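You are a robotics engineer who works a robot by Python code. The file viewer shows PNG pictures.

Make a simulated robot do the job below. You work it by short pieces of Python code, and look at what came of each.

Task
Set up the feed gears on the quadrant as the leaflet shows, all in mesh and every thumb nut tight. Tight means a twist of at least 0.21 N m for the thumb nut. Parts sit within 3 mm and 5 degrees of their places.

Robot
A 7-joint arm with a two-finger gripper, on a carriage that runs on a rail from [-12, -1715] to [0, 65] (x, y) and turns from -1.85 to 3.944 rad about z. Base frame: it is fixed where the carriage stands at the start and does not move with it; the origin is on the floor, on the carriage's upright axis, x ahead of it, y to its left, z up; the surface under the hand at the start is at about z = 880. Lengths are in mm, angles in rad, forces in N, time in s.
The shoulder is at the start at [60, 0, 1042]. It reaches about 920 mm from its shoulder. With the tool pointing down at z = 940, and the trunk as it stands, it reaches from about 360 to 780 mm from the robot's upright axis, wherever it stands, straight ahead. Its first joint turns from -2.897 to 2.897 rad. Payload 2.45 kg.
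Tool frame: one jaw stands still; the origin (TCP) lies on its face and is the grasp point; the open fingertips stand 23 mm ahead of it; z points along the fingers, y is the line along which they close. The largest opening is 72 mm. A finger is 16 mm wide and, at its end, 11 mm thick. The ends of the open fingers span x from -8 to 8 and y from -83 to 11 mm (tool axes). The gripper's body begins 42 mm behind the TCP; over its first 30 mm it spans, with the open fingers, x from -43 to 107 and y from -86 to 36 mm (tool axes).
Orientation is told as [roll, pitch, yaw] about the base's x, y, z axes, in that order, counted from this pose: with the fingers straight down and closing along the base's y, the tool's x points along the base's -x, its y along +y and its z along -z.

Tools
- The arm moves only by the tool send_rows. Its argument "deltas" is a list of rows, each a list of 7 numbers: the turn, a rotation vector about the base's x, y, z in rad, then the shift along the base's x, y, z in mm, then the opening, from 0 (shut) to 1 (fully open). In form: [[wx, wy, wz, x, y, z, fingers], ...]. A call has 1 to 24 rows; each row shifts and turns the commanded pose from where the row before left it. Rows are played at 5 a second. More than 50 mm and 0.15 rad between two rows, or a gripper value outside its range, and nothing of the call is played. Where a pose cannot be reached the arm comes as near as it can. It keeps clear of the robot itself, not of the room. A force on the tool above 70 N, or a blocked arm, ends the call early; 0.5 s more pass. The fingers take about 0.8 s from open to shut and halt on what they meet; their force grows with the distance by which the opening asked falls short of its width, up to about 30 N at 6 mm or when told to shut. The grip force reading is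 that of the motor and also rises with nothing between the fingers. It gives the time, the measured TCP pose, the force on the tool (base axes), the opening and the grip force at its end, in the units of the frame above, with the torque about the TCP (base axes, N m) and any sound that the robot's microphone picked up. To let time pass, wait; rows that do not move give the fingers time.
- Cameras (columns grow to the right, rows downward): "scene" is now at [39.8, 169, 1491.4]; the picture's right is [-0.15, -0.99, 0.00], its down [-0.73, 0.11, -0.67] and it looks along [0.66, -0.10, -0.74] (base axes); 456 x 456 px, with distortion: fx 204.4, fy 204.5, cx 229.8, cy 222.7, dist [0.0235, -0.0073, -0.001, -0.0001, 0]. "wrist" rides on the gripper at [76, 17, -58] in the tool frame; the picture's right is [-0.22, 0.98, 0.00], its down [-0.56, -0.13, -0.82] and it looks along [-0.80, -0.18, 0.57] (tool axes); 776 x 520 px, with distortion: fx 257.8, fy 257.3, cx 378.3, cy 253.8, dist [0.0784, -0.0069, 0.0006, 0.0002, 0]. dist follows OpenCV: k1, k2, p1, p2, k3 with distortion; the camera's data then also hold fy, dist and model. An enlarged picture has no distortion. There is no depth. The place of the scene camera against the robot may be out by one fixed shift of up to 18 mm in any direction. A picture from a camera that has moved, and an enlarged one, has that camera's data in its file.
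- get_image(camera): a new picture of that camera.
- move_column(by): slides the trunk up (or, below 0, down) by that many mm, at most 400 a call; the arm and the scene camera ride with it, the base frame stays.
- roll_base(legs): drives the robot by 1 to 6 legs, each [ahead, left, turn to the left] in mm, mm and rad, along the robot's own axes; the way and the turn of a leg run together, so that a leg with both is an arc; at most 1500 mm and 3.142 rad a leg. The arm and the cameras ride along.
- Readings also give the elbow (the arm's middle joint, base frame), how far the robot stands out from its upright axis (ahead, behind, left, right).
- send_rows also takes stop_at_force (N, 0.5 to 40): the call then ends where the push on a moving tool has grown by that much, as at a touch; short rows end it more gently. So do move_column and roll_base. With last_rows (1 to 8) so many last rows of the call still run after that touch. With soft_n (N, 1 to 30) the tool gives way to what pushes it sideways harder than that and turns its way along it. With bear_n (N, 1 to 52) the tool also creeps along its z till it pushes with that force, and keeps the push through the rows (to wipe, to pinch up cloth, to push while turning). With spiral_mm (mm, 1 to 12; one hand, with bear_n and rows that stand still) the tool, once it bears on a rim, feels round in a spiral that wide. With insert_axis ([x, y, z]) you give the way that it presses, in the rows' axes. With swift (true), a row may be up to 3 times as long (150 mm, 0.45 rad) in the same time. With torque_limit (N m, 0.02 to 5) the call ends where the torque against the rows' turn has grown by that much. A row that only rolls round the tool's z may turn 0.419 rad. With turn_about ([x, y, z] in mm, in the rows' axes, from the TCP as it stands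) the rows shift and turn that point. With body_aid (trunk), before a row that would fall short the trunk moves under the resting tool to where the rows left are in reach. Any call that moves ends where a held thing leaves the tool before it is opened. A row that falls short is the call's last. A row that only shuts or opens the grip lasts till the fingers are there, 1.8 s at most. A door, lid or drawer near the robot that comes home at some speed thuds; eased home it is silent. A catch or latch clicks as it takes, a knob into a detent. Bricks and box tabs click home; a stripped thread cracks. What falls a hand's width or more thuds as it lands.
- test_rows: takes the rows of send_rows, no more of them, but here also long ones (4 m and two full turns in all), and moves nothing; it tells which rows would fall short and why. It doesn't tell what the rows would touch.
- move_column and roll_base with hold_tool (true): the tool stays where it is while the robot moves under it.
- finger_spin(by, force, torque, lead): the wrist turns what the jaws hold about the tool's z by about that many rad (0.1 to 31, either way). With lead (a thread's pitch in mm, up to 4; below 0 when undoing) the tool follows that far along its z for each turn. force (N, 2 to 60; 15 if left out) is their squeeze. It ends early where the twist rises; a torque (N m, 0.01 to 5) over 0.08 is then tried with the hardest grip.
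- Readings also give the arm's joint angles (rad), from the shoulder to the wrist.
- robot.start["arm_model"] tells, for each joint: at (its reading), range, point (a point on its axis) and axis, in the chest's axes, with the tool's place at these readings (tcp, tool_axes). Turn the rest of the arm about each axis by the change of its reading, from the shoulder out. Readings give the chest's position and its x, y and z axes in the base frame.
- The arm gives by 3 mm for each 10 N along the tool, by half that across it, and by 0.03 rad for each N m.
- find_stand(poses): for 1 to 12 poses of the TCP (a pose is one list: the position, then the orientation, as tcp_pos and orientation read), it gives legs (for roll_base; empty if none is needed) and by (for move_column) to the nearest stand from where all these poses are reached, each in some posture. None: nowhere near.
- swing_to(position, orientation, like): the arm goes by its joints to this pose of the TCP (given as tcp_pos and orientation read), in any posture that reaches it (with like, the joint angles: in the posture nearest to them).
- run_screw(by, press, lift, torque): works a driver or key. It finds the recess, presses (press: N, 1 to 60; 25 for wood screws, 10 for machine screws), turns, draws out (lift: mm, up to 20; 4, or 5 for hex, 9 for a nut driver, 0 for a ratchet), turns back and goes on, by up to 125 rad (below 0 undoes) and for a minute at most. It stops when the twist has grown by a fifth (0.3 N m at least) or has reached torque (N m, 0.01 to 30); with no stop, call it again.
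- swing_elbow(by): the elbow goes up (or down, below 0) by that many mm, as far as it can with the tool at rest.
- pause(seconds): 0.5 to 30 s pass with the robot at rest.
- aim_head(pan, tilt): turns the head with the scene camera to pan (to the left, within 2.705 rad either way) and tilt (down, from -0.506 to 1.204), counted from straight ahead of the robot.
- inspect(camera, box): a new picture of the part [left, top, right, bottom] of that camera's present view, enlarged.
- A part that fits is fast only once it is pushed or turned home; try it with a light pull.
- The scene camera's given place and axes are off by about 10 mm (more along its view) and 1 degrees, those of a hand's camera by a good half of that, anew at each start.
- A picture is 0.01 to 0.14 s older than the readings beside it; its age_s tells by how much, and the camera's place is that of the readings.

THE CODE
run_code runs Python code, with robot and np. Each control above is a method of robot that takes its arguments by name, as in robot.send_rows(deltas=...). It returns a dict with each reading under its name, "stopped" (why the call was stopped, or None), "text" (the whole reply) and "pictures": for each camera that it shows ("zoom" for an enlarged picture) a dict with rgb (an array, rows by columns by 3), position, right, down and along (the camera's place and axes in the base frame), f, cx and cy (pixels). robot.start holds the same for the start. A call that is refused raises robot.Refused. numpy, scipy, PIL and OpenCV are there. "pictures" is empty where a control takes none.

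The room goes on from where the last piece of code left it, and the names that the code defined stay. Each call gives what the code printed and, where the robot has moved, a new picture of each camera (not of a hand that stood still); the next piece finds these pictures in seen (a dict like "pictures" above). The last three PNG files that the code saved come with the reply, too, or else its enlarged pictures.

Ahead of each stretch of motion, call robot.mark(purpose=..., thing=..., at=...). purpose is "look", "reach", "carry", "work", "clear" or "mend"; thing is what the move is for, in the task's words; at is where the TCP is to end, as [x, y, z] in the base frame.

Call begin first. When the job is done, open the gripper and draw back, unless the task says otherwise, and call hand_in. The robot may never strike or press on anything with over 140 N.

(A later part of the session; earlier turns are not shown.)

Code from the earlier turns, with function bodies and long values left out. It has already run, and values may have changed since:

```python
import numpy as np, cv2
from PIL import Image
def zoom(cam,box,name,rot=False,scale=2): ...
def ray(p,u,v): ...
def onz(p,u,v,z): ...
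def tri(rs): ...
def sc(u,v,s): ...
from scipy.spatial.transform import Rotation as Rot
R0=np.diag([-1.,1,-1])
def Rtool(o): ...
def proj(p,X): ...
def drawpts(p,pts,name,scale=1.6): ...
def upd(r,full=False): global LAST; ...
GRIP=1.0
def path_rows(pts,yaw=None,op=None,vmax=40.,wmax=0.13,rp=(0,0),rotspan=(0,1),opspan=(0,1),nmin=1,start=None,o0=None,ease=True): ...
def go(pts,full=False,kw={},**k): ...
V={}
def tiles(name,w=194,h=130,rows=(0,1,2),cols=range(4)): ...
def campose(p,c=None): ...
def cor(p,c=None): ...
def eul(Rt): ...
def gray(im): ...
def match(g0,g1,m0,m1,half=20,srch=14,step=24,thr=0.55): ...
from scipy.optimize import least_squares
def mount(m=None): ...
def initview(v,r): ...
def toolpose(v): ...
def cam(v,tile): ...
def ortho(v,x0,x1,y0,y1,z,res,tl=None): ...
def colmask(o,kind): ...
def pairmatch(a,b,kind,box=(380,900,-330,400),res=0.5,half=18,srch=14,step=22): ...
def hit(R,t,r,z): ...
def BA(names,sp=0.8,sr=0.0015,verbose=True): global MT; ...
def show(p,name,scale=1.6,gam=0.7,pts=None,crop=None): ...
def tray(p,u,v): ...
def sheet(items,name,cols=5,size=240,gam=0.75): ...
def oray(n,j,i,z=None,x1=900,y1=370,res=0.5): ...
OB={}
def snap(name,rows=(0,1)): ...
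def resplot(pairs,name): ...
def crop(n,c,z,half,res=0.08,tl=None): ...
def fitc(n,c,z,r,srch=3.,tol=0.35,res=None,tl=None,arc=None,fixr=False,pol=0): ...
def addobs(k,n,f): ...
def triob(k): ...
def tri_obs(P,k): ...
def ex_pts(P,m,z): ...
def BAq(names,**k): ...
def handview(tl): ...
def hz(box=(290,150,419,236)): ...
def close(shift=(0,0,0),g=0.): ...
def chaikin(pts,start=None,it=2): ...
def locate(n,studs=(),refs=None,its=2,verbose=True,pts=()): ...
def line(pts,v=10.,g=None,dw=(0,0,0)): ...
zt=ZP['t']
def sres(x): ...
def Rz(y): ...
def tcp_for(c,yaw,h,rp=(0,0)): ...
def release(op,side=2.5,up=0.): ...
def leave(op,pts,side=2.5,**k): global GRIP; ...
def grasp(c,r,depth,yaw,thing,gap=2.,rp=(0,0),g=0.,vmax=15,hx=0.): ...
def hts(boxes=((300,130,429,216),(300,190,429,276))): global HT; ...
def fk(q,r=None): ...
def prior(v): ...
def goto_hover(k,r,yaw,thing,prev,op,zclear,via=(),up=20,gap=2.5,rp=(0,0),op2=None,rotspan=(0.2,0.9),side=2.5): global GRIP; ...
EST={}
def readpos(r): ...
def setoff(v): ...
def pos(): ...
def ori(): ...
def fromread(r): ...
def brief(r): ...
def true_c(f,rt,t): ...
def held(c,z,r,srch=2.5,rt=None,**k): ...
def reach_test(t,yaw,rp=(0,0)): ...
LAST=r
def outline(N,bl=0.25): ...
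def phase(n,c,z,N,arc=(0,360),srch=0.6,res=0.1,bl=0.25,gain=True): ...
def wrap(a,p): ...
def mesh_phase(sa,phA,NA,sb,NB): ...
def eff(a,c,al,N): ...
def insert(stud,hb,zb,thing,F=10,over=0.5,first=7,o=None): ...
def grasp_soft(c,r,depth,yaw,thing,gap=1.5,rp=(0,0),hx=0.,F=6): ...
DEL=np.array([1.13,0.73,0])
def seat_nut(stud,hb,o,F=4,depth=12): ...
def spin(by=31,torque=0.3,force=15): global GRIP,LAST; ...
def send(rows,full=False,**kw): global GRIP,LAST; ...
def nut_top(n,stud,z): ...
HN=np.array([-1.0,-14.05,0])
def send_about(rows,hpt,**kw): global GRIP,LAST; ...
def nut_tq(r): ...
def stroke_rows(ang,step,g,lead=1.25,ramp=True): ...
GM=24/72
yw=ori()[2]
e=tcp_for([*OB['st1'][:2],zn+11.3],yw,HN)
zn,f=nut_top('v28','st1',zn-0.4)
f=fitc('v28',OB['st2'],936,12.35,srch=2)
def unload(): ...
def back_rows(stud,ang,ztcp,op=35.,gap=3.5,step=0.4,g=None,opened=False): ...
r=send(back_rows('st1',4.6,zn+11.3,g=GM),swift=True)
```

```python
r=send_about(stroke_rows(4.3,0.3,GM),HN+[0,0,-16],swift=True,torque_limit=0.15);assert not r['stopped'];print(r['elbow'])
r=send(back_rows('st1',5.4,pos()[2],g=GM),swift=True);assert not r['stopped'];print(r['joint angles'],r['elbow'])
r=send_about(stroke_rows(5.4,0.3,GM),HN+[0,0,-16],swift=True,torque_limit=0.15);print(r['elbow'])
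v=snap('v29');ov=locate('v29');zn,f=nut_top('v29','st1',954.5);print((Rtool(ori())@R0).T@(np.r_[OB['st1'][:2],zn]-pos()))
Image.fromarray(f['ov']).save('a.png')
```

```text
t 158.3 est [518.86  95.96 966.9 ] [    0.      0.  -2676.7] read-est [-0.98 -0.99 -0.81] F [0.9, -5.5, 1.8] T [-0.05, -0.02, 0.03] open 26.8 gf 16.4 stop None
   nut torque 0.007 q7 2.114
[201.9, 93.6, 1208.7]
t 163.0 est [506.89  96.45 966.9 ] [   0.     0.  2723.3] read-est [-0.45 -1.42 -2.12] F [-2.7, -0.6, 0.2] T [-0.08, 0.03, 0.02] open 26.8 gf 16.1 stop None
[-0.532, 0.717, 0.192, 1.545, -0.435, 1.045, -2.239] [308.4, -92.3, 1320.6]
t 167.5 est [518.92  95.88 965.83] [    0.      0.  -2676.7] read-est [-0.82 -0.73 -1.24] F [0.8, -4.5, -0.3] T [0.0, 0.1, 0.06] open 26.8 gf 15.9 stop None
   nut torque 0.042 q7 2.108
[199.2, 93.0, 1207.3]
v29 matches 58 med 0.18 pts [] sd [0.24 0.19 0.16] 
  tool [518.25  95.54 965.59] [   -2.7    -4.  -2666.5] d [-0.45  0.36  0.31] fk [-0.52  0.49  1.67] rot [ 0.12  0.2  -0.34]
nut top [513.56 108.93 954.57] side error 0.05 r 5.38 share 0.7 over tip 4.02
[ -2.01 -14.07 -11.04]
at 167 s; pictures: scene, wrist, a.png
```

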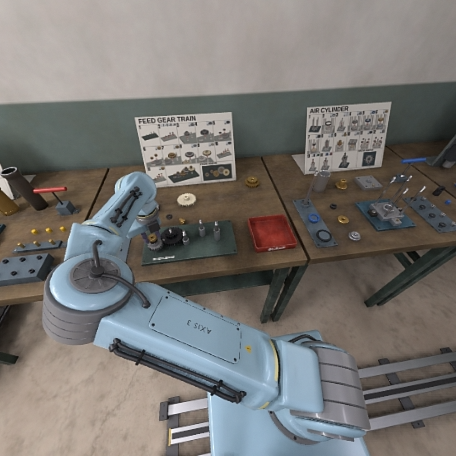

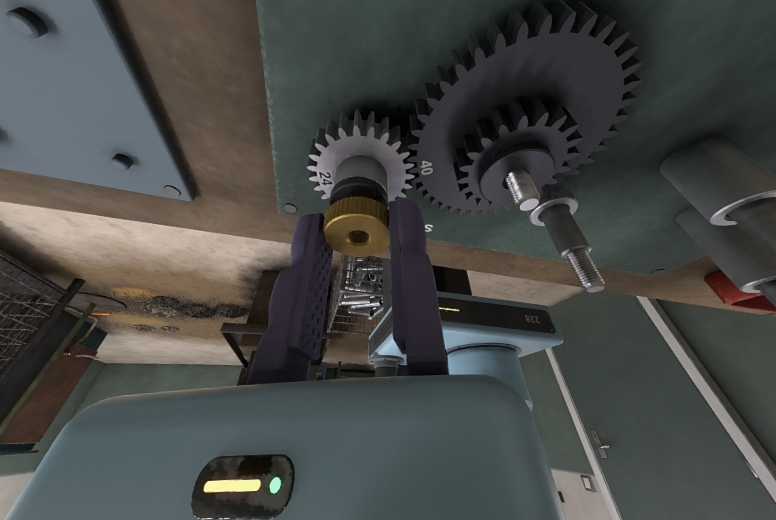

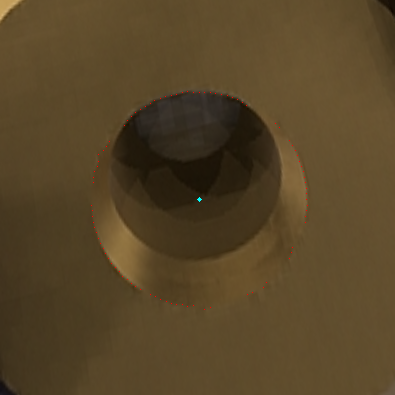

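```python
unload()
r=send(back_rows('st1',5.6,zn+11.3,g=GM),swift=True);assert not r['stopped']
r=send_about(stroke_rows(5.8,0.3,GM),HN+[0,0,-16],swift=True,torque_limit=0.15);assert not r['stopped']
r=send(back_rows('st1',5.8,pos()[2],g=0),swift=True);assert not r['stopped']
r=send_about(stroke_rows(3.2,0.3,0),HN+[0,0,-16],swift=True,torque_limit=0.15);assert not r['stopped']
r=send_about(stroke_rows(2.6,0.11,0,ramp=False),HN+[0,0,-16],torque_limit=0.18);print(r['text'])
v=snap('v30');ov=locate('v30');zn,f=nut_top('v30','st1',952.5);print((Rtool(ori())@R0).T@(np.r_[OB['st1'][:2],zn]-pos()))
Image.fromarray(f['ov']).save('a.png')
```

```text
t 172.8 est [509.65  95.34 965.87] [   0.     0.  2933.5] read-est [ 0.55 -0.17 -0.64] F [1.1, 0.2, 0.6] T [-0.05, -0.01, 0.04] open 27.2 gf 14.2 stop None
t 177.4 est [516.39  95.08 964.72] [    0.      0.  -2866.5] read-est [0.87 0.7  0.43] F [0.6, 0.3, 2.4] T [0.02, 0.01, 0.0] open 27.2 gf 14.0 stop None
   nut torque 0.009 q7 2.278
t 182.1 est [509.65  95.34 964.72] [   0.     0.  2933.5] read-est [0.44 0.32 0.8 ] F [1.3, -0.3, 0.2] T [0.0, -0.01, 0.02] open 26.9 gf 29.9 stop None
t 184.9 est [518.2  122.17 964.08] [   0.     0.  -266.5] read-est [-0.45  0.37 -0.39] F [-3.9, -1.1, 1.6] T [-0.03, -0.01, -0.03] open 26.9 gf 29.7 stop None
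   nut torque 0.017 q7 0.248
t 190.6 est [521.7   98.12 963.63] [   -2.2     7.8 -2503.4] read-est [0. 0. 0.] F [0.5, 1.4, 0.2] T [0.0, -0.04, -0.14] open 26.9 gf 29.7 stop stopped in row 22: the torque grew by the amount asked; the commanded pose is now the measured one
   ! stopped in row 22: the torque grew by the amount asked; the commanded pose is now the measured one
   nut torque -0.123 q7 1.986
clock: 190.6
tcp_pos: [523.6, 100.4, 963.2]
orientation: [-0.002, 0.008, -2.503]
contact_force: [0.5, 1.4, 0.2]
ft_torque: [0.0, -0.04, -0.14]
opening: 26.9
grasp_force: 29.7
joint angles: [-1.258, 1.087, -1.208, 1.496, 0.599, 1.527, 1.986]
elbow: [206.9, 88.0, 1215.8]
joints allow a turn about the tool's z of: [1.92, -6.283]
trunk travel left (down, up): [-522.0, 68.0]
robot x, y, heading: [-4.4, -249.9, 0.0]
stands out: [627.0, 228.0, 527.0, 1675.0]
chest position: [-1.3, -250.4, 1040.0]
chest axes: [[1.0, 0.0014, 0.0], [-0.0014, 1.0, -0.0001], [0.0, 0.0001, 1.0]]
head pan, tilt: [-0.155, 0.836]
stopped in row 22: the torque grew by the amount asked; the commanded pose is now the measured one
v30 matches 48 med 0.36 pts [] sd [0.27 0.24 0.16] 
  tool [521.6   97.18 962.71] [   -4.3     7.7 -2503.5] d [-0.2  -0.56 -0.67] fk [-0.7   0.06 -0.73] rot [ 1.38  1.16 -0.6 ]
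nut top [513.6  108.84 952.52] side error 0.15 r 5.38 share 0.87 over tip 1.98
[ -0.49 -14.23 -10.26]
at 191 s; pictures: scene, wrist, a.png
```

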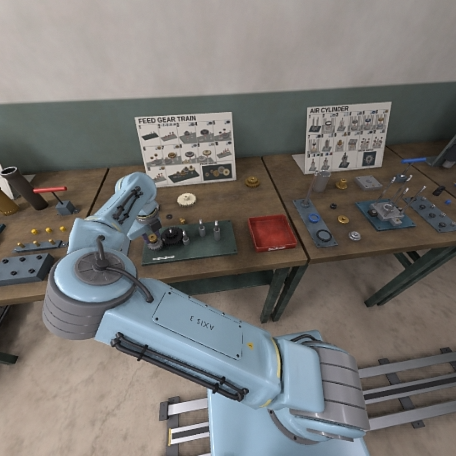

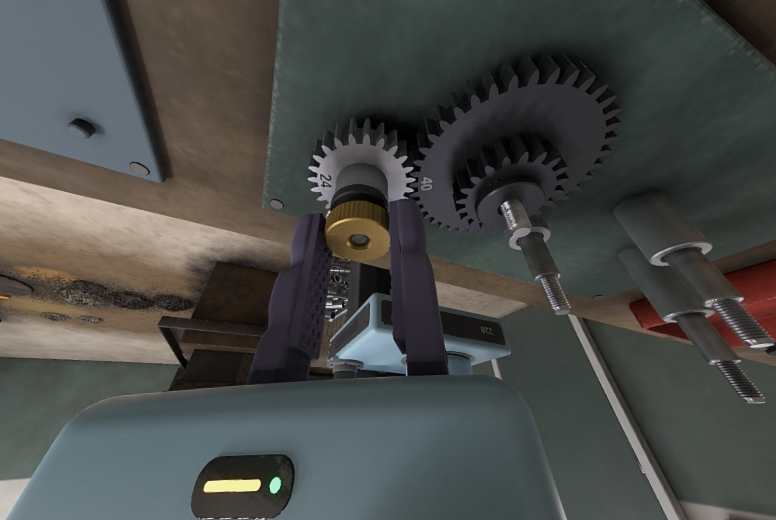

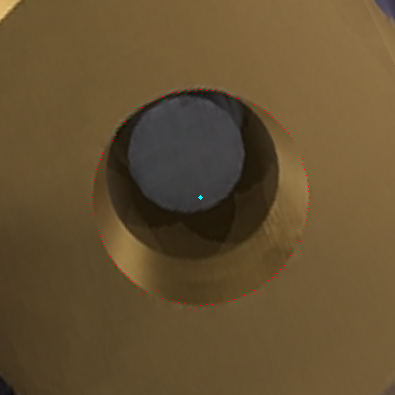

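```python
def nudge(a): return send_about([[0,0,-a,0,0,0,0]],HN+[0,0,-16])
robot.mark(purpose='work',thing='thumb nut',at=pos().tolist())
for i in range(6):
    r=nudge(0.04)
    if nut_tq(r)>0.2: break
```

```text
t 191.0 est [521.11  96.88 962.71] [   -4.3     7.7 -2543.5] read-est [ 0.37  0.46 -0.05] F [-1.5, -0.5, 0.1] T [0.02, 0.0, 0.21] open 26.9 gf 30.5 stop None
   nut torque 0.19 q7 2.0
t 191.6 est [520.61  96.61 962.71] [   -4.3     7.7 -2583.5] read-est [ 0.53 -0.1  -0.21] F [-1.8, 0.1, 0.6] T [0.0, 0.02, 0.22] open 26.9 gf 30.3 stop None
   nut torque 0.201 q7 2.037
at 192 s; pictures: scene, wrist
```

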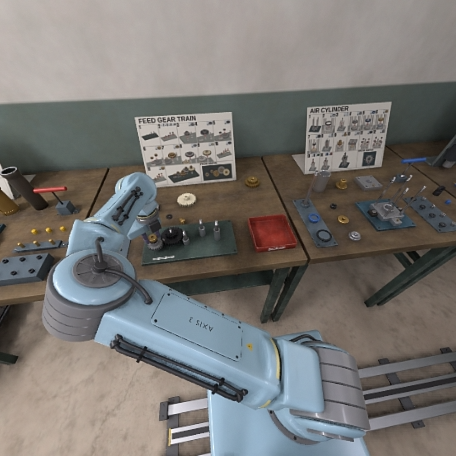

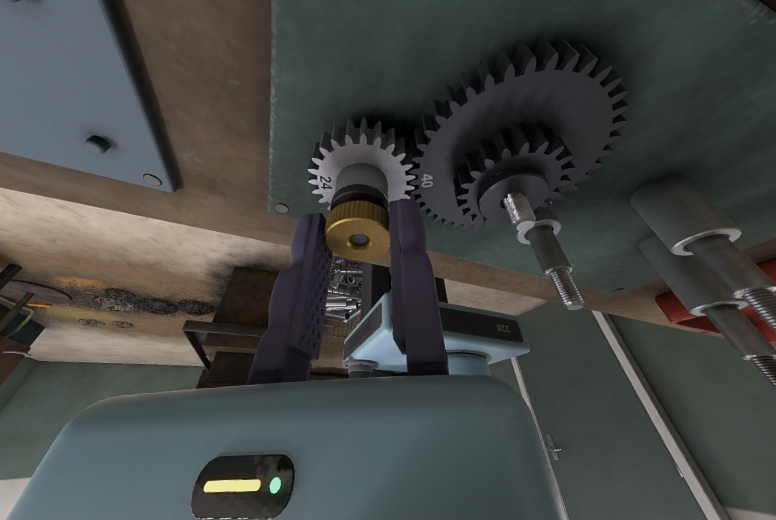

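```python
def knurl(p,z):
    hv=handview([p]);th=np.radians(np.arange(120,215,0.1))
    out=[]
    for zz in np.arange(z-7,z-2.5,0.5):
        X=np.c_[HN[0]+14*np.cos(th),HN[1]+14*np.sin(th),np.full_like(th,zz)]
        uv=proj(cam(hv,p),X).astype(np.float32);out.append(cv2.remap(p['rgb'][...,0].astype(np.float32),uv[None,:,0],uv[None,:,1],cv2.INTER_LINEAR)[0])
    g=np.mean(out,0);return g-cv2.GaussianBlur(g[None],(0,0),60)[0]
def kshift(a,b):
    s=np.arange(-35,36);c=[np.dot(a[40:-40],b[40+k:len(b)-40+k]) for k in s];return s[np.argmax(c)]*0.1
B1=(300,180,429,266)
pa=hz(B1)
r=nudge(0.06);pb=hz(B1);print('knurl shift deg',kshift(knurl(pa,-10.3),knurl(pb,-10.3)))
Image.fromarray(np.vstack([pa['rgb'][:330],pb['rgb'][:330]])).save('a.png')
```

```text
t 192.1 est [519.85  96.24 962.71] [   -4.3     7.7 -2643.5] read-est [ 0.68 -0.25  0.05] F [3.3, 1.2, -0.2] T [0.01, -0.03, 0.21] open 26.9 gf 30.1 stop None
   nut torque 0.256 q7 2.086
knurl shift deg -0.1
at 192 s; pictures: scene, wrist, a.png
```

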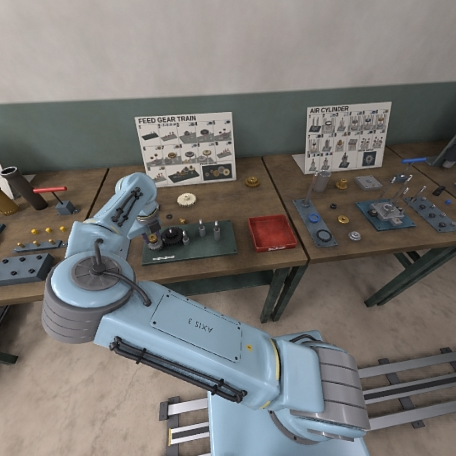

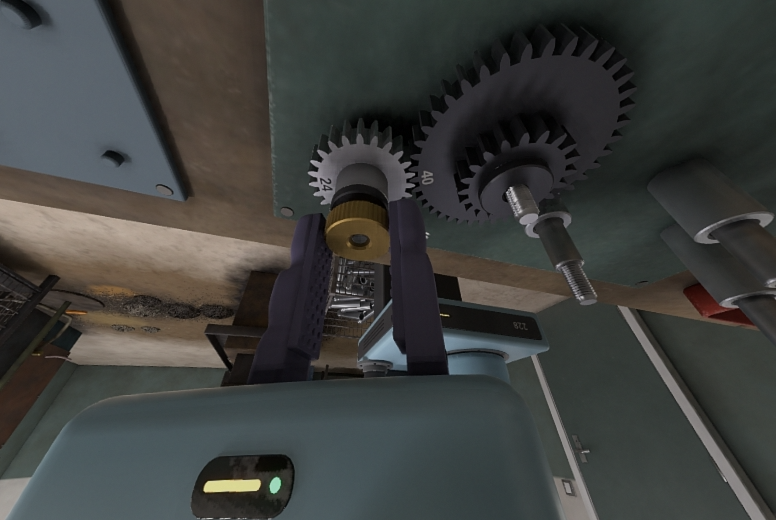

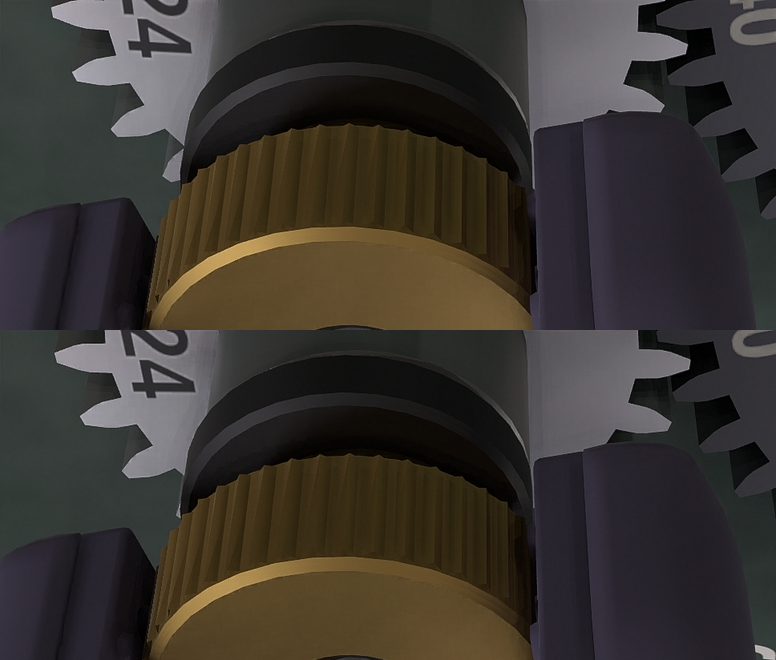

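```python
r=send_about([[0,0,-0.07,0,0,0,0]]*2+[[0,0,-0.06,0,0,0,0]],HN+[0,0,-16]);pc=hz(B1);print('knurl shift deg',kshift(knurl(pb,-10.3),knurl(pc,-10.3)))
```

```text
t 193.0 est [517.16  95.36 962.71] [   -4.3     7.7 -2843.5] read-est [ 0.43 -0.59  0.15] F [0.9, 0.3, 0.3] T [-0.04, -0.03, 0.21] open 26.9 gf 29.6 stop None
   nut torque 0.223 q7 2.246
knurl shift deg 1.1
at 193 s; pictures: scene, wrist, 518_zoom.png
```

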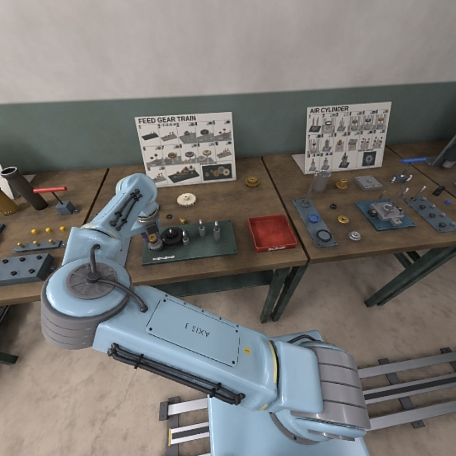

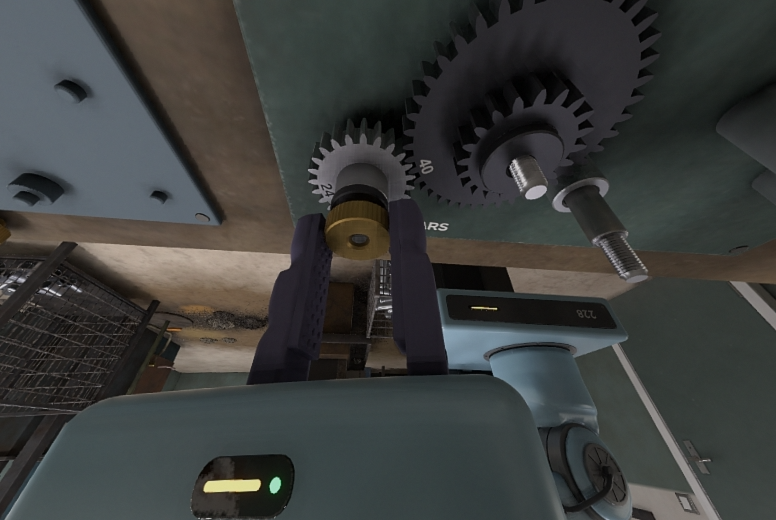

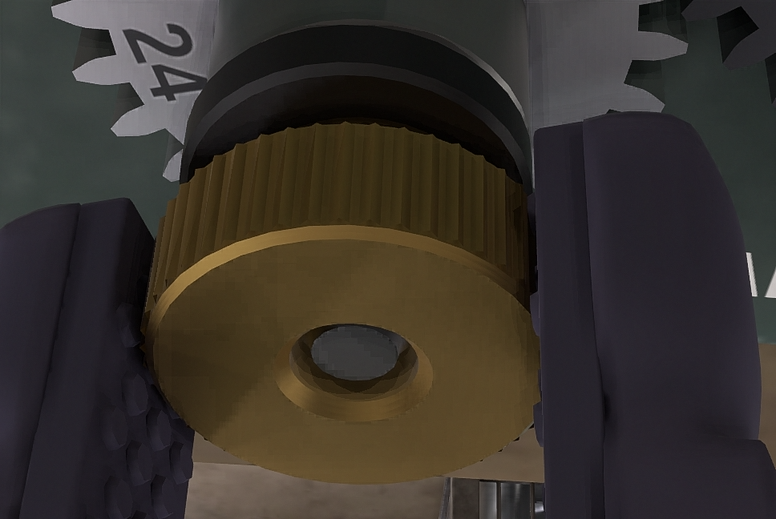

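```python
def unroll(p,z,h=(-0.6,-14.2)):
    hv=handview([p]);th=np.radians(np.arange(115,225,0.08));rows=[]
    for rr,zz in [(14,z+d) for d in np.arange(-10,-0.6,0.05)]+[(14-d,z-0.6+d) for d in np.arange(0,0.6,0.03)]+[(13.4-d,z) for d in np.arange(0,1.5,0.05)]:
        X=np.c_[h[0]+rr*np.cos(th),h[1]+rr*np.sin(th),np.full_like(th,zz)]
        uv=proj(cam(hv,p),X).astype(np.float32);rows.append(cv2.remap(p['rgb'],uv[None,:,0],uv[None,:,1],cv2.INTER_CUBIC)[0])
    im=np.array(rows).astype(float);return np.clip(im*110/np.median(im[...,0]),0,255).astype(np.uint8)
Image.fromarray(np.vstack([unroll(p,-10.3) for p in(pa,pb,pc)])).save('a.png')
k=knurl(pc,-10.3);ps=np.arange(5,14,0.05);print(ps[np.argmax([abs((k*np.exp(2j*np.pi*np.arange(len(k))*0.1/q)).sum()) for q in ps])])
```

```text
7.649999999999991
at 193 s; pictures: a.png
```

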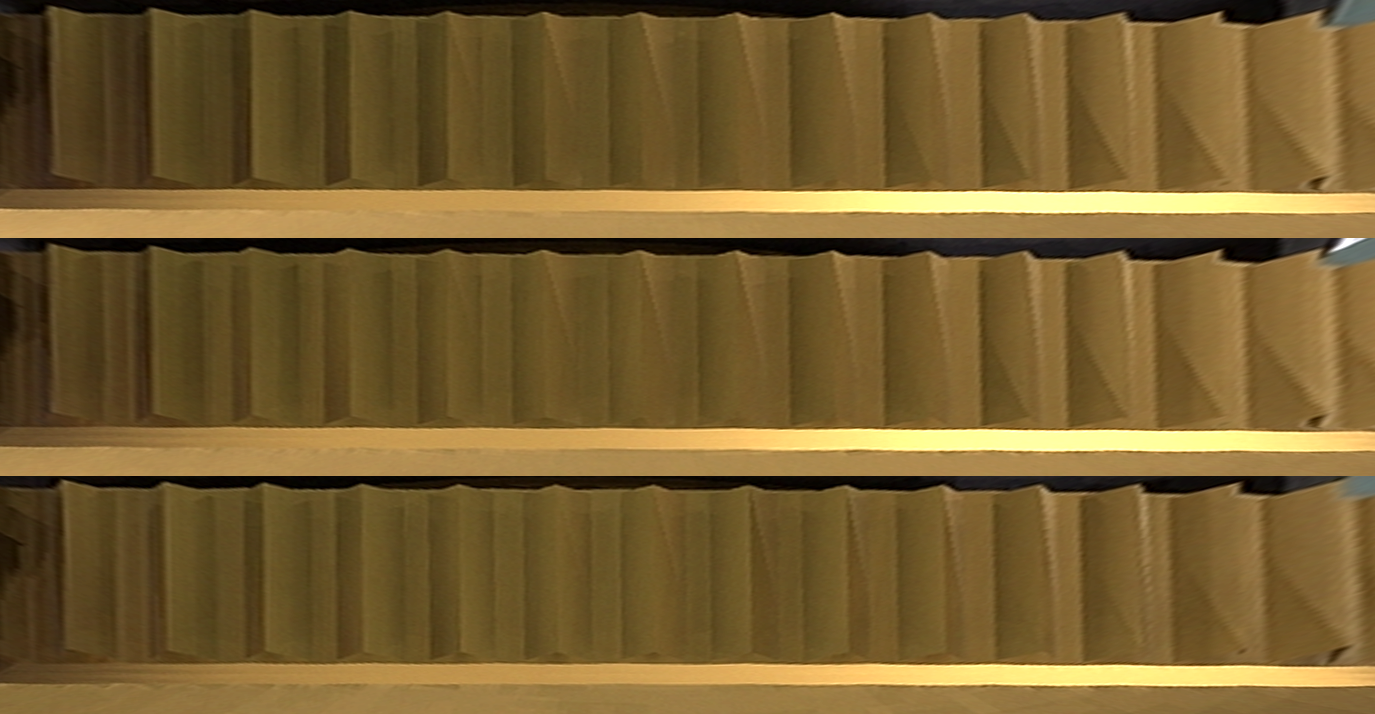

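```python
pl=pc
for i in range(2):
    r=nudge(0.067);pn=hz(B1);print('knurl shift deg',kshift(knurl(pl,-10.3),knurl(pn,-10.3)));pl=pn
```

```text
t 193.5 est [516.23  95.18 962.71] [   -4.3     7.7 -2910.5] read-est [ 1.07 -0.51 -0.31] F [1.7, -1.4, -0.2] T [0.02, 0.07, 0.21] open 26.9 gf 30.0 stop None
   nut torque 0.228 q7 2.3
knurl shift deg 0.0
t 193.9 est [515.29  95.07 962.71] [   -4.3     7.7 -2977.5] read-est [ 0.53 -0.42 -0.28] F [1.5, -1.5, 0.4] T [0.02, -0.03, 0.27] open 26.9 gf 29.7 stop None
   nut torque 0.286 q7 2.351
knurl shift deg 0.4
at 194 s; pictures: scene, wrist, 521_zoom.png, 523_zoom.png
```

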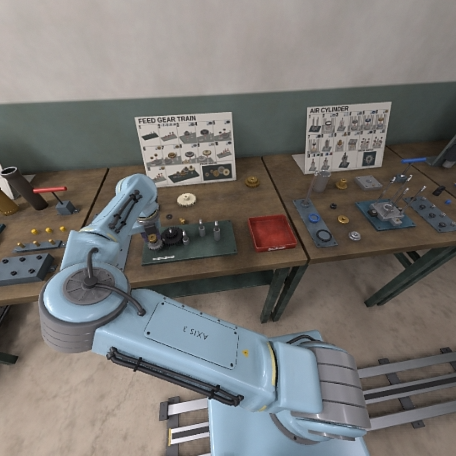

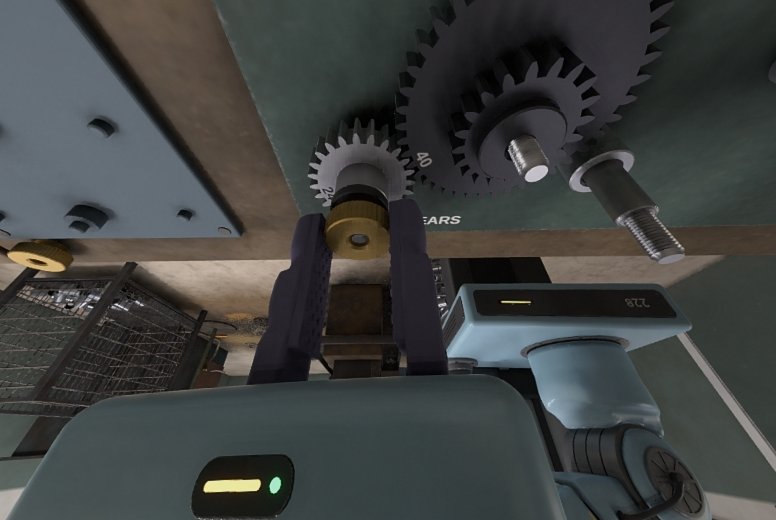

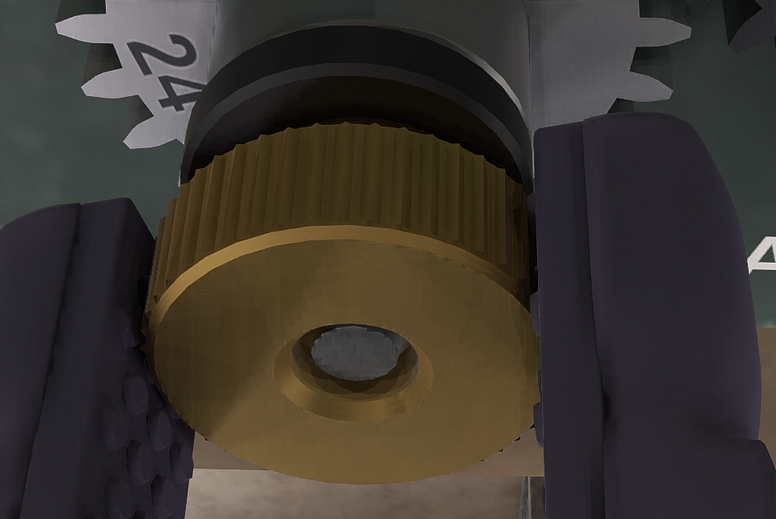

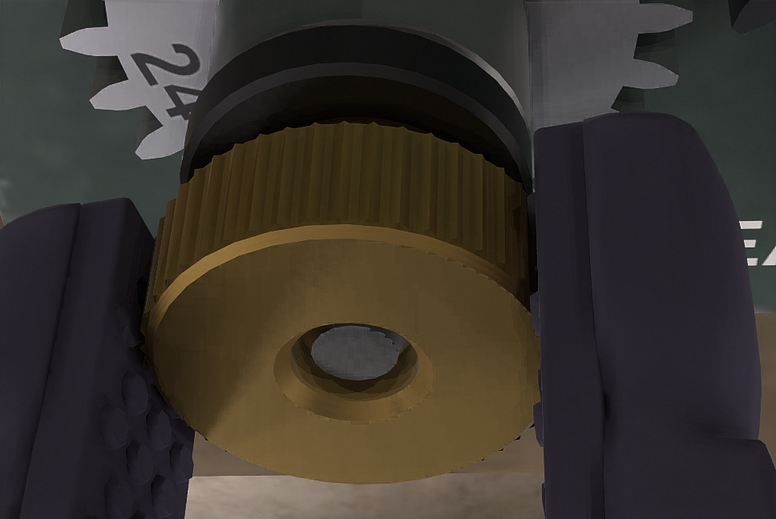

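```python
def ori():
    o=eul(EST['R']);g=-1.25*LAST['joint angles'][6];o[2]+=2*np.pi*np.round((g-o[2])/2/np.pi);return o
r=send_about(stroke_rows(0.35,0.1,0,ramp=False),HN+[0,0,-16]);print(r['joint angles'],r['elbow'])
pn=hz(B1);print('knurl shift deg',kshift(knurl(pl,-10.3),knurl(pn,-10.3)))
```

```text
t 195.0 est [510.38  95.52 962.65] [   -4.3     7.7 -3327.5] read-est [ 0.84 -0.84  0.46] F [-0.5, -3.5, -0.7] T [-0.05, 0.04, 0.25] open 26.9 gf 29.8 stop None
   nut torque 0.252 q7 2.646
[-1.325, 1.206, -1.4, 1.536, 0.677, 1.696, 2.646] [188.4, 111.6, 1178.8]
knurl shift deg 0.4
at 195 s; pictures: scene, wrist, 526_zoom.png
```

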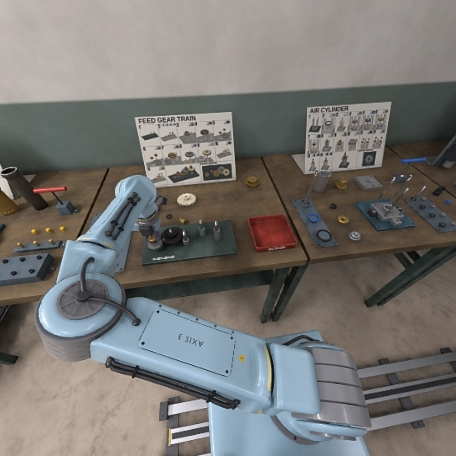

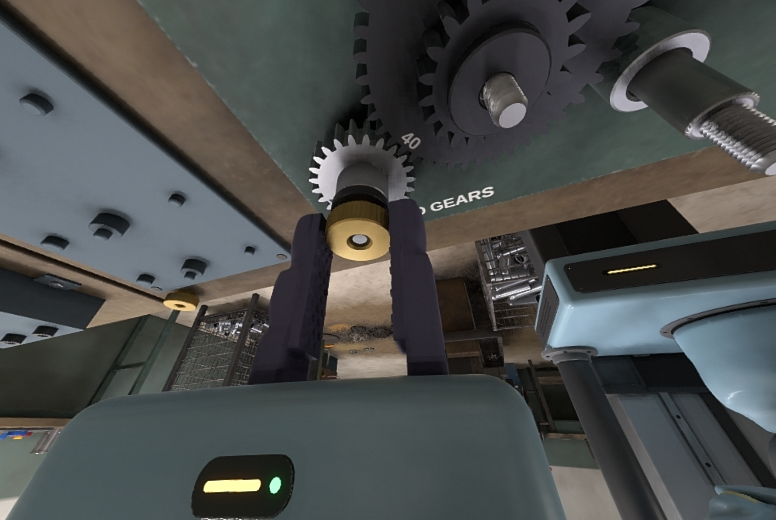

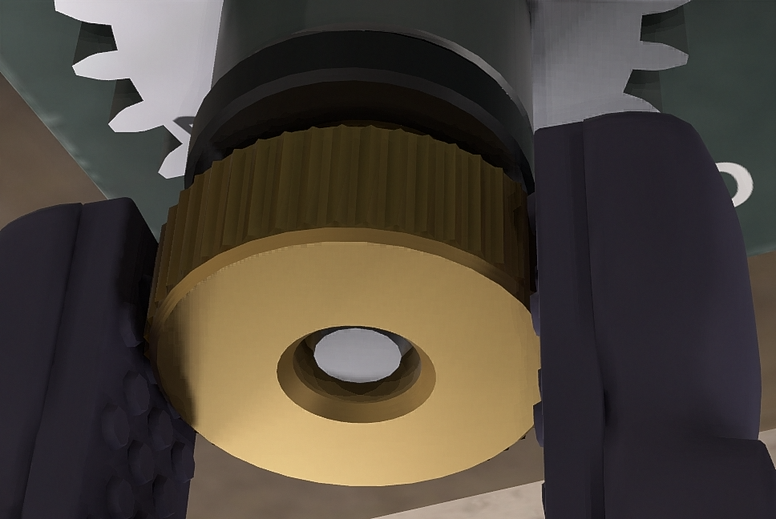

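```python
unload()
r=send(back_rows('st1',1.3,952.4+11,g=0),swift=True);assert not r['stopped']
pl=hz(B1)
for i in range(4):
    r=send_about(stroke_rows(0.19,0.1,0,ramp=False),HN+[0,0,-16]);pn=hz(B1);print('knurl shift deg',kshift(knurl(pl,-11),knurl(pn,-11)));pl=pn
    if nut_tq(r)>0.34: break
Image.fromarray(pn['rgb']).save('a.png')
```

```text
t 197.6 est [525.81 101.84 963.4 ] [    0.      0.  -2027.5] read-est [ 0.02 -0.55  0.76] F [-2.4, 1.0, 1.0] T [-0.01, -0.03, 0.01] open 26.9 gf 29.9 stop None
t 198.4 est [524.25  99.67 963.36] [    0.      0.  -2217.5] read-est [-0.06 -1.01  0.21] F [-1.1, 1.9, 1.1] T [-0.03, 0.03, 0.25] open 26.9 gf 30.3 stop None
   nut torque 0.262 q7 1.749
knurl shift deg 3.5
t 199.1 est [522.31  97.83 963.32] [    0.      0.  -2407.5] read-est [ 0.26 -0.95 -0.76] F [-1.7, 1.9, 0.9] T [0.02, -0.01, 0.16] open 26.9 gf 30.0 stop None
   nut torque 0.16 q7 1.904
knurl shift deg 2.1
t 199.8 est [520.06  96.39 963.29] [    0.      0.  -2597.5] read-est [ 0.33 -1.09 -0.2 ] F [1.0, 1.4, -0.8] T [-0.03, -0.03, 0.21] open 26.9 gf 29.4 stop None
   nut torque 0.231 q7 2.054
knurl shift deg 3.5
t 200.5 est [517.58  95.41 963.25] [    0.      0.  -2787.5] read-est [ 0.66 -0.96 -0.41] F [-0.3, 1.3, -0.4] T [-0.02, 0.04, 0.24] open 26.9 gf 29.4 stop None
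   nut torque 0.242 q7 2.206
knurl shift deg 1.4000000000000001
at 200 s; pictures: scene, wrist, a.png
```

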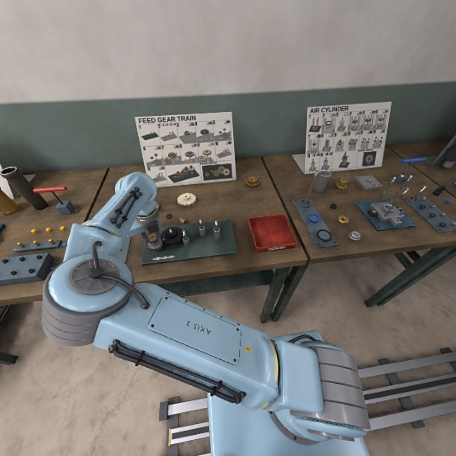

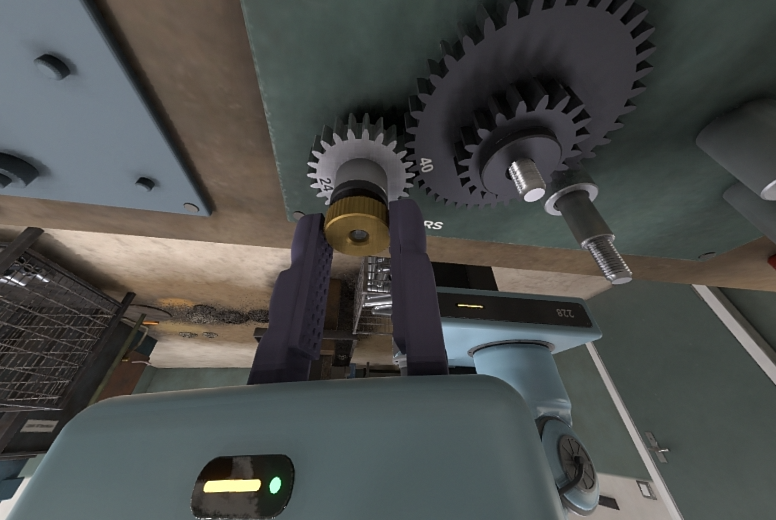

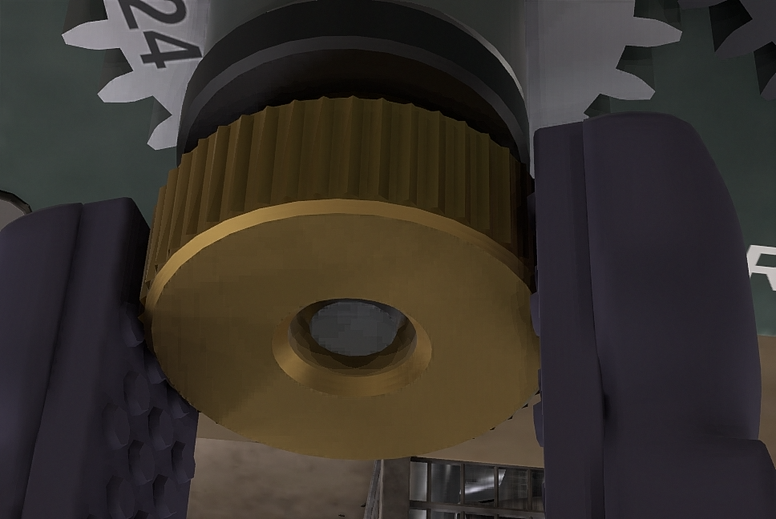

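```python
v=snap('v31');ov=locate('v31');zn,f=nut_top('v31','st1',952.4);unload()
AX=np.radians(-63.4);av=np.array([np.cos(AX),np.sin(AX),0]);kc=np.array([625.9,22.2,zt+14]);Y1=AX-np.pi/2
h=kc+av*(11+3)+[0,0,14+18+23];h=h+Rz(Y1)@[1,0,0]
robot.mark(purpose='clear',thing='thumb nut',at=(pos()+[0,0,30]).tolist())
release(36,3)
robot.mark(purpose='mend',thing='fallen thumb nut',at=h.tolist())
p0=pos()
r=go(chaikin([[p0[0],p0[1],1005],[h[0]-10,h[1]+15,1005],h]),yaw=Y1,op=27,opspan=(0.4,0.8),vmax=40)
v=snap('v32');ov=locate('v32')
o,xs,ys=ortho(v,600,660,-10,50,zt+14,0.08);Image.fromarray(o).save('b.png');print(v['t'])
```

```text
v31 matches 77 med 0.15 pts [] sd [0.19 0.15 0.14] 
  tool [517.18  95.26 963.99] [   -1.1    -4.3 -2770.3] d [-0.55  0.3  -0.07] fk [-1.13  0.32 -0.13] rot [ 0.62  0.58 -0.05]
nut top [513.56 108.86 952.4 ] side error 0.12 r 5.38 share 0.79 over tip 1.85
t 201.4 est [518.31  92.26 963.98] [   -1.1    -4.3 -2770.3] read-est [-0.03 -0.12  0.42] F [0.0, -0.2, 0.2] T [-0.01, -0.02, 0.01] open 35.5 gf 0.0 stop None
t 203.3 est [631.27   9.23 949.87] [    0.      0.  -2677.3] read-est [-0.1   1.33  0.12] F [-1.0, -0.2, 0.7] T [-0.02, -0.02, -0.01] open 26.4 gf 0.0 stop None
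v32 matches 325 med 0.13 pts [] sd [0.09 0.05 0.07] 
  tool [631.54   9.54 949.95] [   -3.5     3.1 -2685.8] d [-0.15 -0.13 -0.23] fk [-1.31  0.11  0.02] rot [-0.49  0.23  0.64]
[ 709.28   34.21 1004.14]
at 203 s; pictures: scene, wrist, b.png
```

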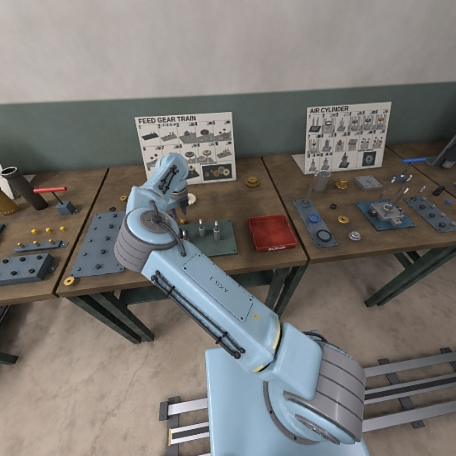

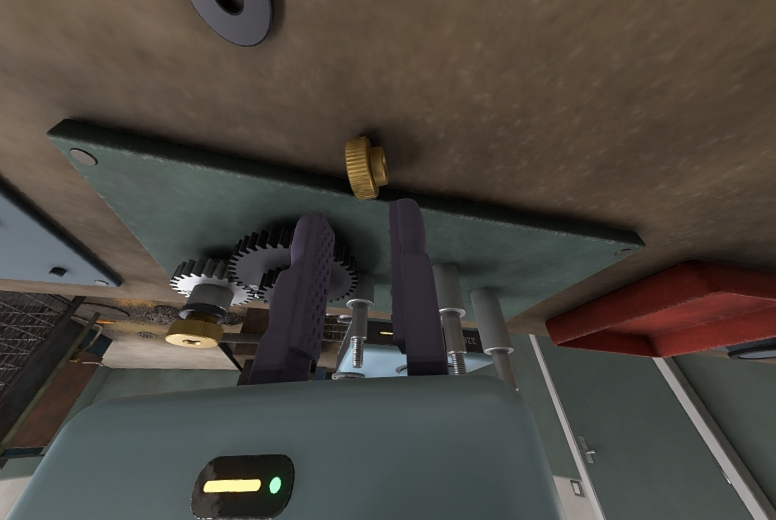

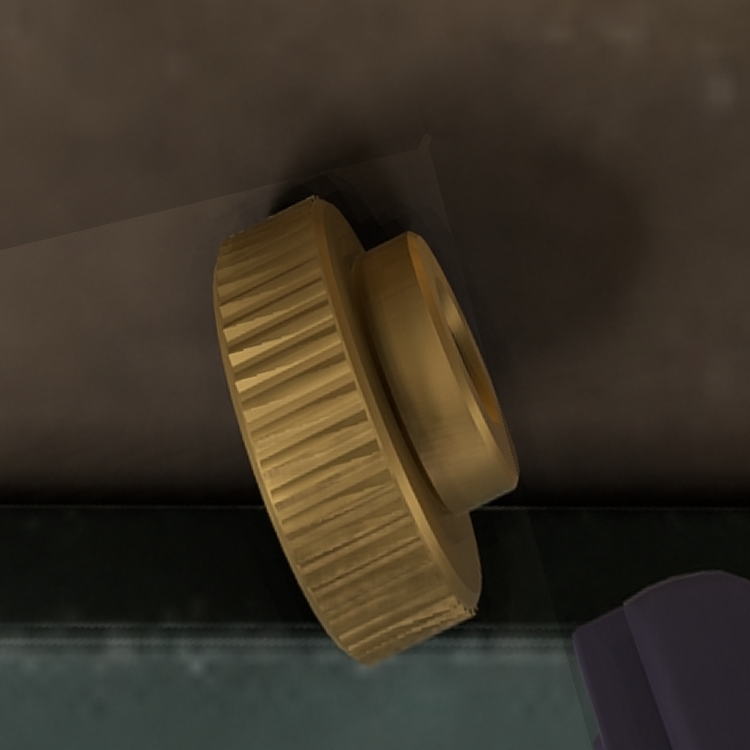

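```python
# a turned part: profile of (s along the axis, radius); s = 0 at the top face, growing toward the foot
NUT=dict(rings=[(0,5.37),(0,13.4),(0.6,14.05),(9.4,14.05),(10,13.4),(15.4,9),(16,8.4)],cyl=[(0.6,9.4,14.15),(10,15.4,9)],prof=[(0,13.4),(0.6,14),(9.4,14),(10,13.4),(10.001,9),(15.4,9),(16,8.4)])
def basis(a):
    u=np.cross(a,[0.3,0.9,0.2]);u/=np.linalg.norm(u);return u,np.cross(a,u)
def model_pts(M,c,a,o):
    u,w=basis(a);P=[];T=[];th=np.linspace(0,2*np.pi,72,endpoint=False)
    for s,r in M['rings']:
        P.append(np.c_[r*np.cos(th),r*np.sin(th),np.full(72,s)]);T.append(np.c_[-np.sin(th),np.cos(th),0*th])
    B=np.stack([u,w,a],1);ol=B.T@(o-c);D=np.hypot(ol[0],ol[1])
    for s0,s1,r in M['cyl']:
        if D<=r: continue
        for sg in(1,-1):
            t=np.arctan2(ol[1],ol[0])+sg*np.arccos(r/D);ss=np.linspace(s0+.4,s1-.4,int(s1-s0)*2)
            P.append(np.c_[r*np.cos(t)+0*ss,r*np.sin(t)+0*ss,ss]);T.append(np.tile([0,0,1.],(len(ss),1)))
    P=np.vstack(P);T=np.vstack(T);d=ol-P;d/=np.linalg.norm(d,axis=1,keepdims=True);vis=np.ones(len(P),bool);pr=np.array(M['prof'])
    for k in np.arange(0.4,60,0.3):
        q=P+k*d;vis&=~((q[:,2]>pr[0,0]+.02)&(q[:,2]<pr[-1,0]-.02)&(np.hypot(q[:,0],q[:,1])<np.interp(q[:,2],pr[:,0],pr[:,1])-0.03))
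    return P[vis],T[vis],B
def fit_part(v,p,M,c,a,free='xyzab',srch=(14,8,4,3),mask=None,scale=1.6):
    """v: camera pose, p: enlarged picture; c: centre of the top face, a: axis toward the foot"""
    q=cam(v,p);im=cv2.GaussianBlur(np.sqrt(p['rgb'].astype(np.float32))*16,(0,0),1.2);gx=cv2.Sobel(im,cv2.CV_32F,1,0)/8;gy=cv2.Sobel(im,cv2.CV_32F,0,1)/8
    c=np.array(c,float);a=np.array(a,float);a/=np.linalg.norm(a);H,Wd=im.shape[:2]
    for S_ in srch:
        P,T,B=model_pts(M,c,a,v['t']);X=c+P@B.T;uv=proj(q,X);t=proj(q,X+0.05*T@B.T)-uv;t/=np.linalg.norm(t,axis=1,keepdims=True);n=np.c_[-t[:,1],t[:,0]]
        ks=np.arange(-S_,S_+.1,0.5);U=(uv[:,None,:]+ks[None,:,None]*n[:,None,:]).astype(np.float32)
        g=np.linalg.norm(cv2.remap(gx,U[...,0],U[...,1],cv2.INTER_LINEAR)*n[:,0,None,None]+cv2.remap(gy,U[...,0],U[...,1],cv2.INTER_LINEAR)*n[:,1,None,None],axis=-1)
        k=(g*np.exp(-0.5*(ks/S_)**2)).argmax(1);ok=(g.max(1)>1.0)&(k>0)&(k<len(ks)-1)&(uv[:,0]>S_)&(uv[:,0]<Wd-S_)&(uv[:,1]>S_)&(uv[:,1]<H-S_)
        if mask is not None: ok&=mask(X)
        tg=uv+ks[k][:,None]*n
        def unp(x):
            d=dict(zip(free,x));w=np.array([d.get('p',0),d.get('q',0),d.get('r',0)])*0.02+(B[:,0]*d.get('a',0)+B[:,1]*d.get('b',0))*0.02
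            return c+np.array([d.get('x',0),d.get('y',0),d.get('z',0)]),Rot.from_rotvec(w).as_matrix()
        def res(x):
            c2,R=unp(x);return ((proj(q,c2+P[ok]@(R@B).T)-tg[ok])*n[ok]).sum(1)
        s=least_squares(res,np.zeros(len(free)),loss='cauchy',f_scale=max(0.7,S_/5));c,R=unp(s.x);a=R@a
    P,T,B=model_pts(M,c,a,v['t']);show(p,'fit.png',scale=scale,pts=proj(q,c+P@B.T))
    print('fit',c,a.round(3).tolist(),'n',ok.sum(),'inliers',(abs(s.fun)<1).sum());return c,a
p=hz((303,125,432,211))
c,a=fit_part(V['v32'],p,NUT,kc-5*av,av,free='xyr')
c2,a2=fit_part(V['v32'],p,NUT,c,a,free='xyzab',srch=(4,3))
print(np.degrees(np.arctan2(a[1],a[0])),c+5*a)
```

```text
fit [624.91  27.01 894.87] [0.445, -0.895, 0.0] n 306 inliers 262
fit [625.09  27.06 895.15] [0.444, -0.896, -0.002] n 312 inliers 260
-63.56915942135451 [627.13  22.53 894.87]
at 203 s; pictures: fit.png
```

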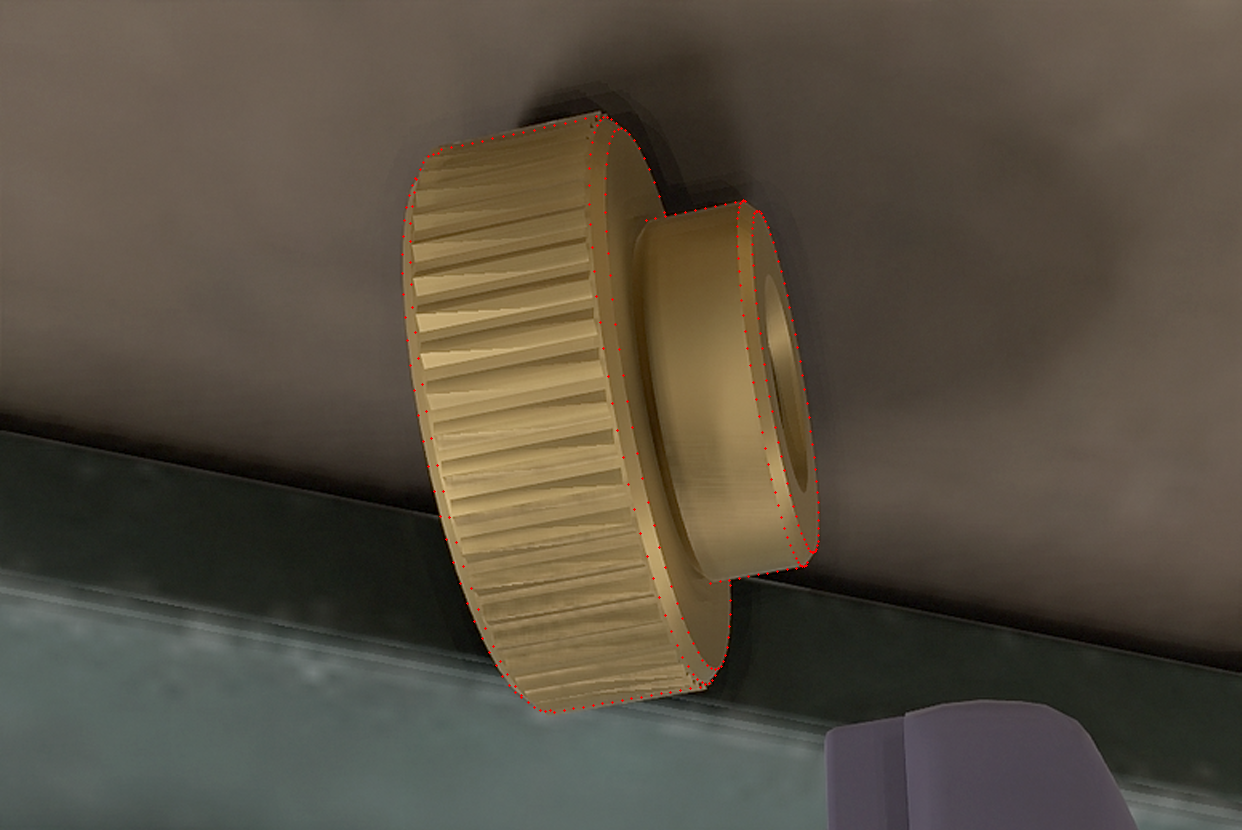

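```python
def test_path(poses,g=0.5):
    t=pos();o=ori();rows=[]
    for t2,o2 in poses:
        t2=np.array(t2,float);o2=np.array(o2,float);n=max(1,int(np.ceil(abs(o2-o).max()/0.7)))
        for i in range(n):
            Ra=Rot.from_euler('xyz',o+(o2-o)*i/n);Rb=Rot.from_euler('xyz',o+(o2-o)*(i+1)/n)
            rows.append([*(Rb*Ra.inv()).as_rotvec(),*((t2-t)/n),g])
        t,o=t2,o2
    r=robot.test_rows(deltas=np.array(rows).tolist());return len(rows),r['text']
P1,P2=np.radians(50),np.radians(-40)
for ad in(90,70,45):
    y2=np.radians(ad-180);y1=np.radians(ad-90);k2=np.array([690,-80,zt+14])
    t1=tcp_for(k2,y1,[-1,-11,-23.6]);t2=tcp_for(k2,y2,[0,-14,-17],(0,P1));t3=tcp_for([*OB['st2'][:2],952.6],y2,[0,-14,-17],(0,P2))
    print(ad,test_path([(t1,[0,0,y1]),(t2+[0,0,40],[0,P1,y2]),(t2,[0,P1,y2]),(t3+[30,-20,40],[0,P2,y2]),(t3,[0,P2,y2])]))
```

```text
90 (12, 'every row is in reach')
70 (12, 'every row is in reach')
45 (11, 'every row is in reach')
at 203 s; pictures: scene, wrist
```

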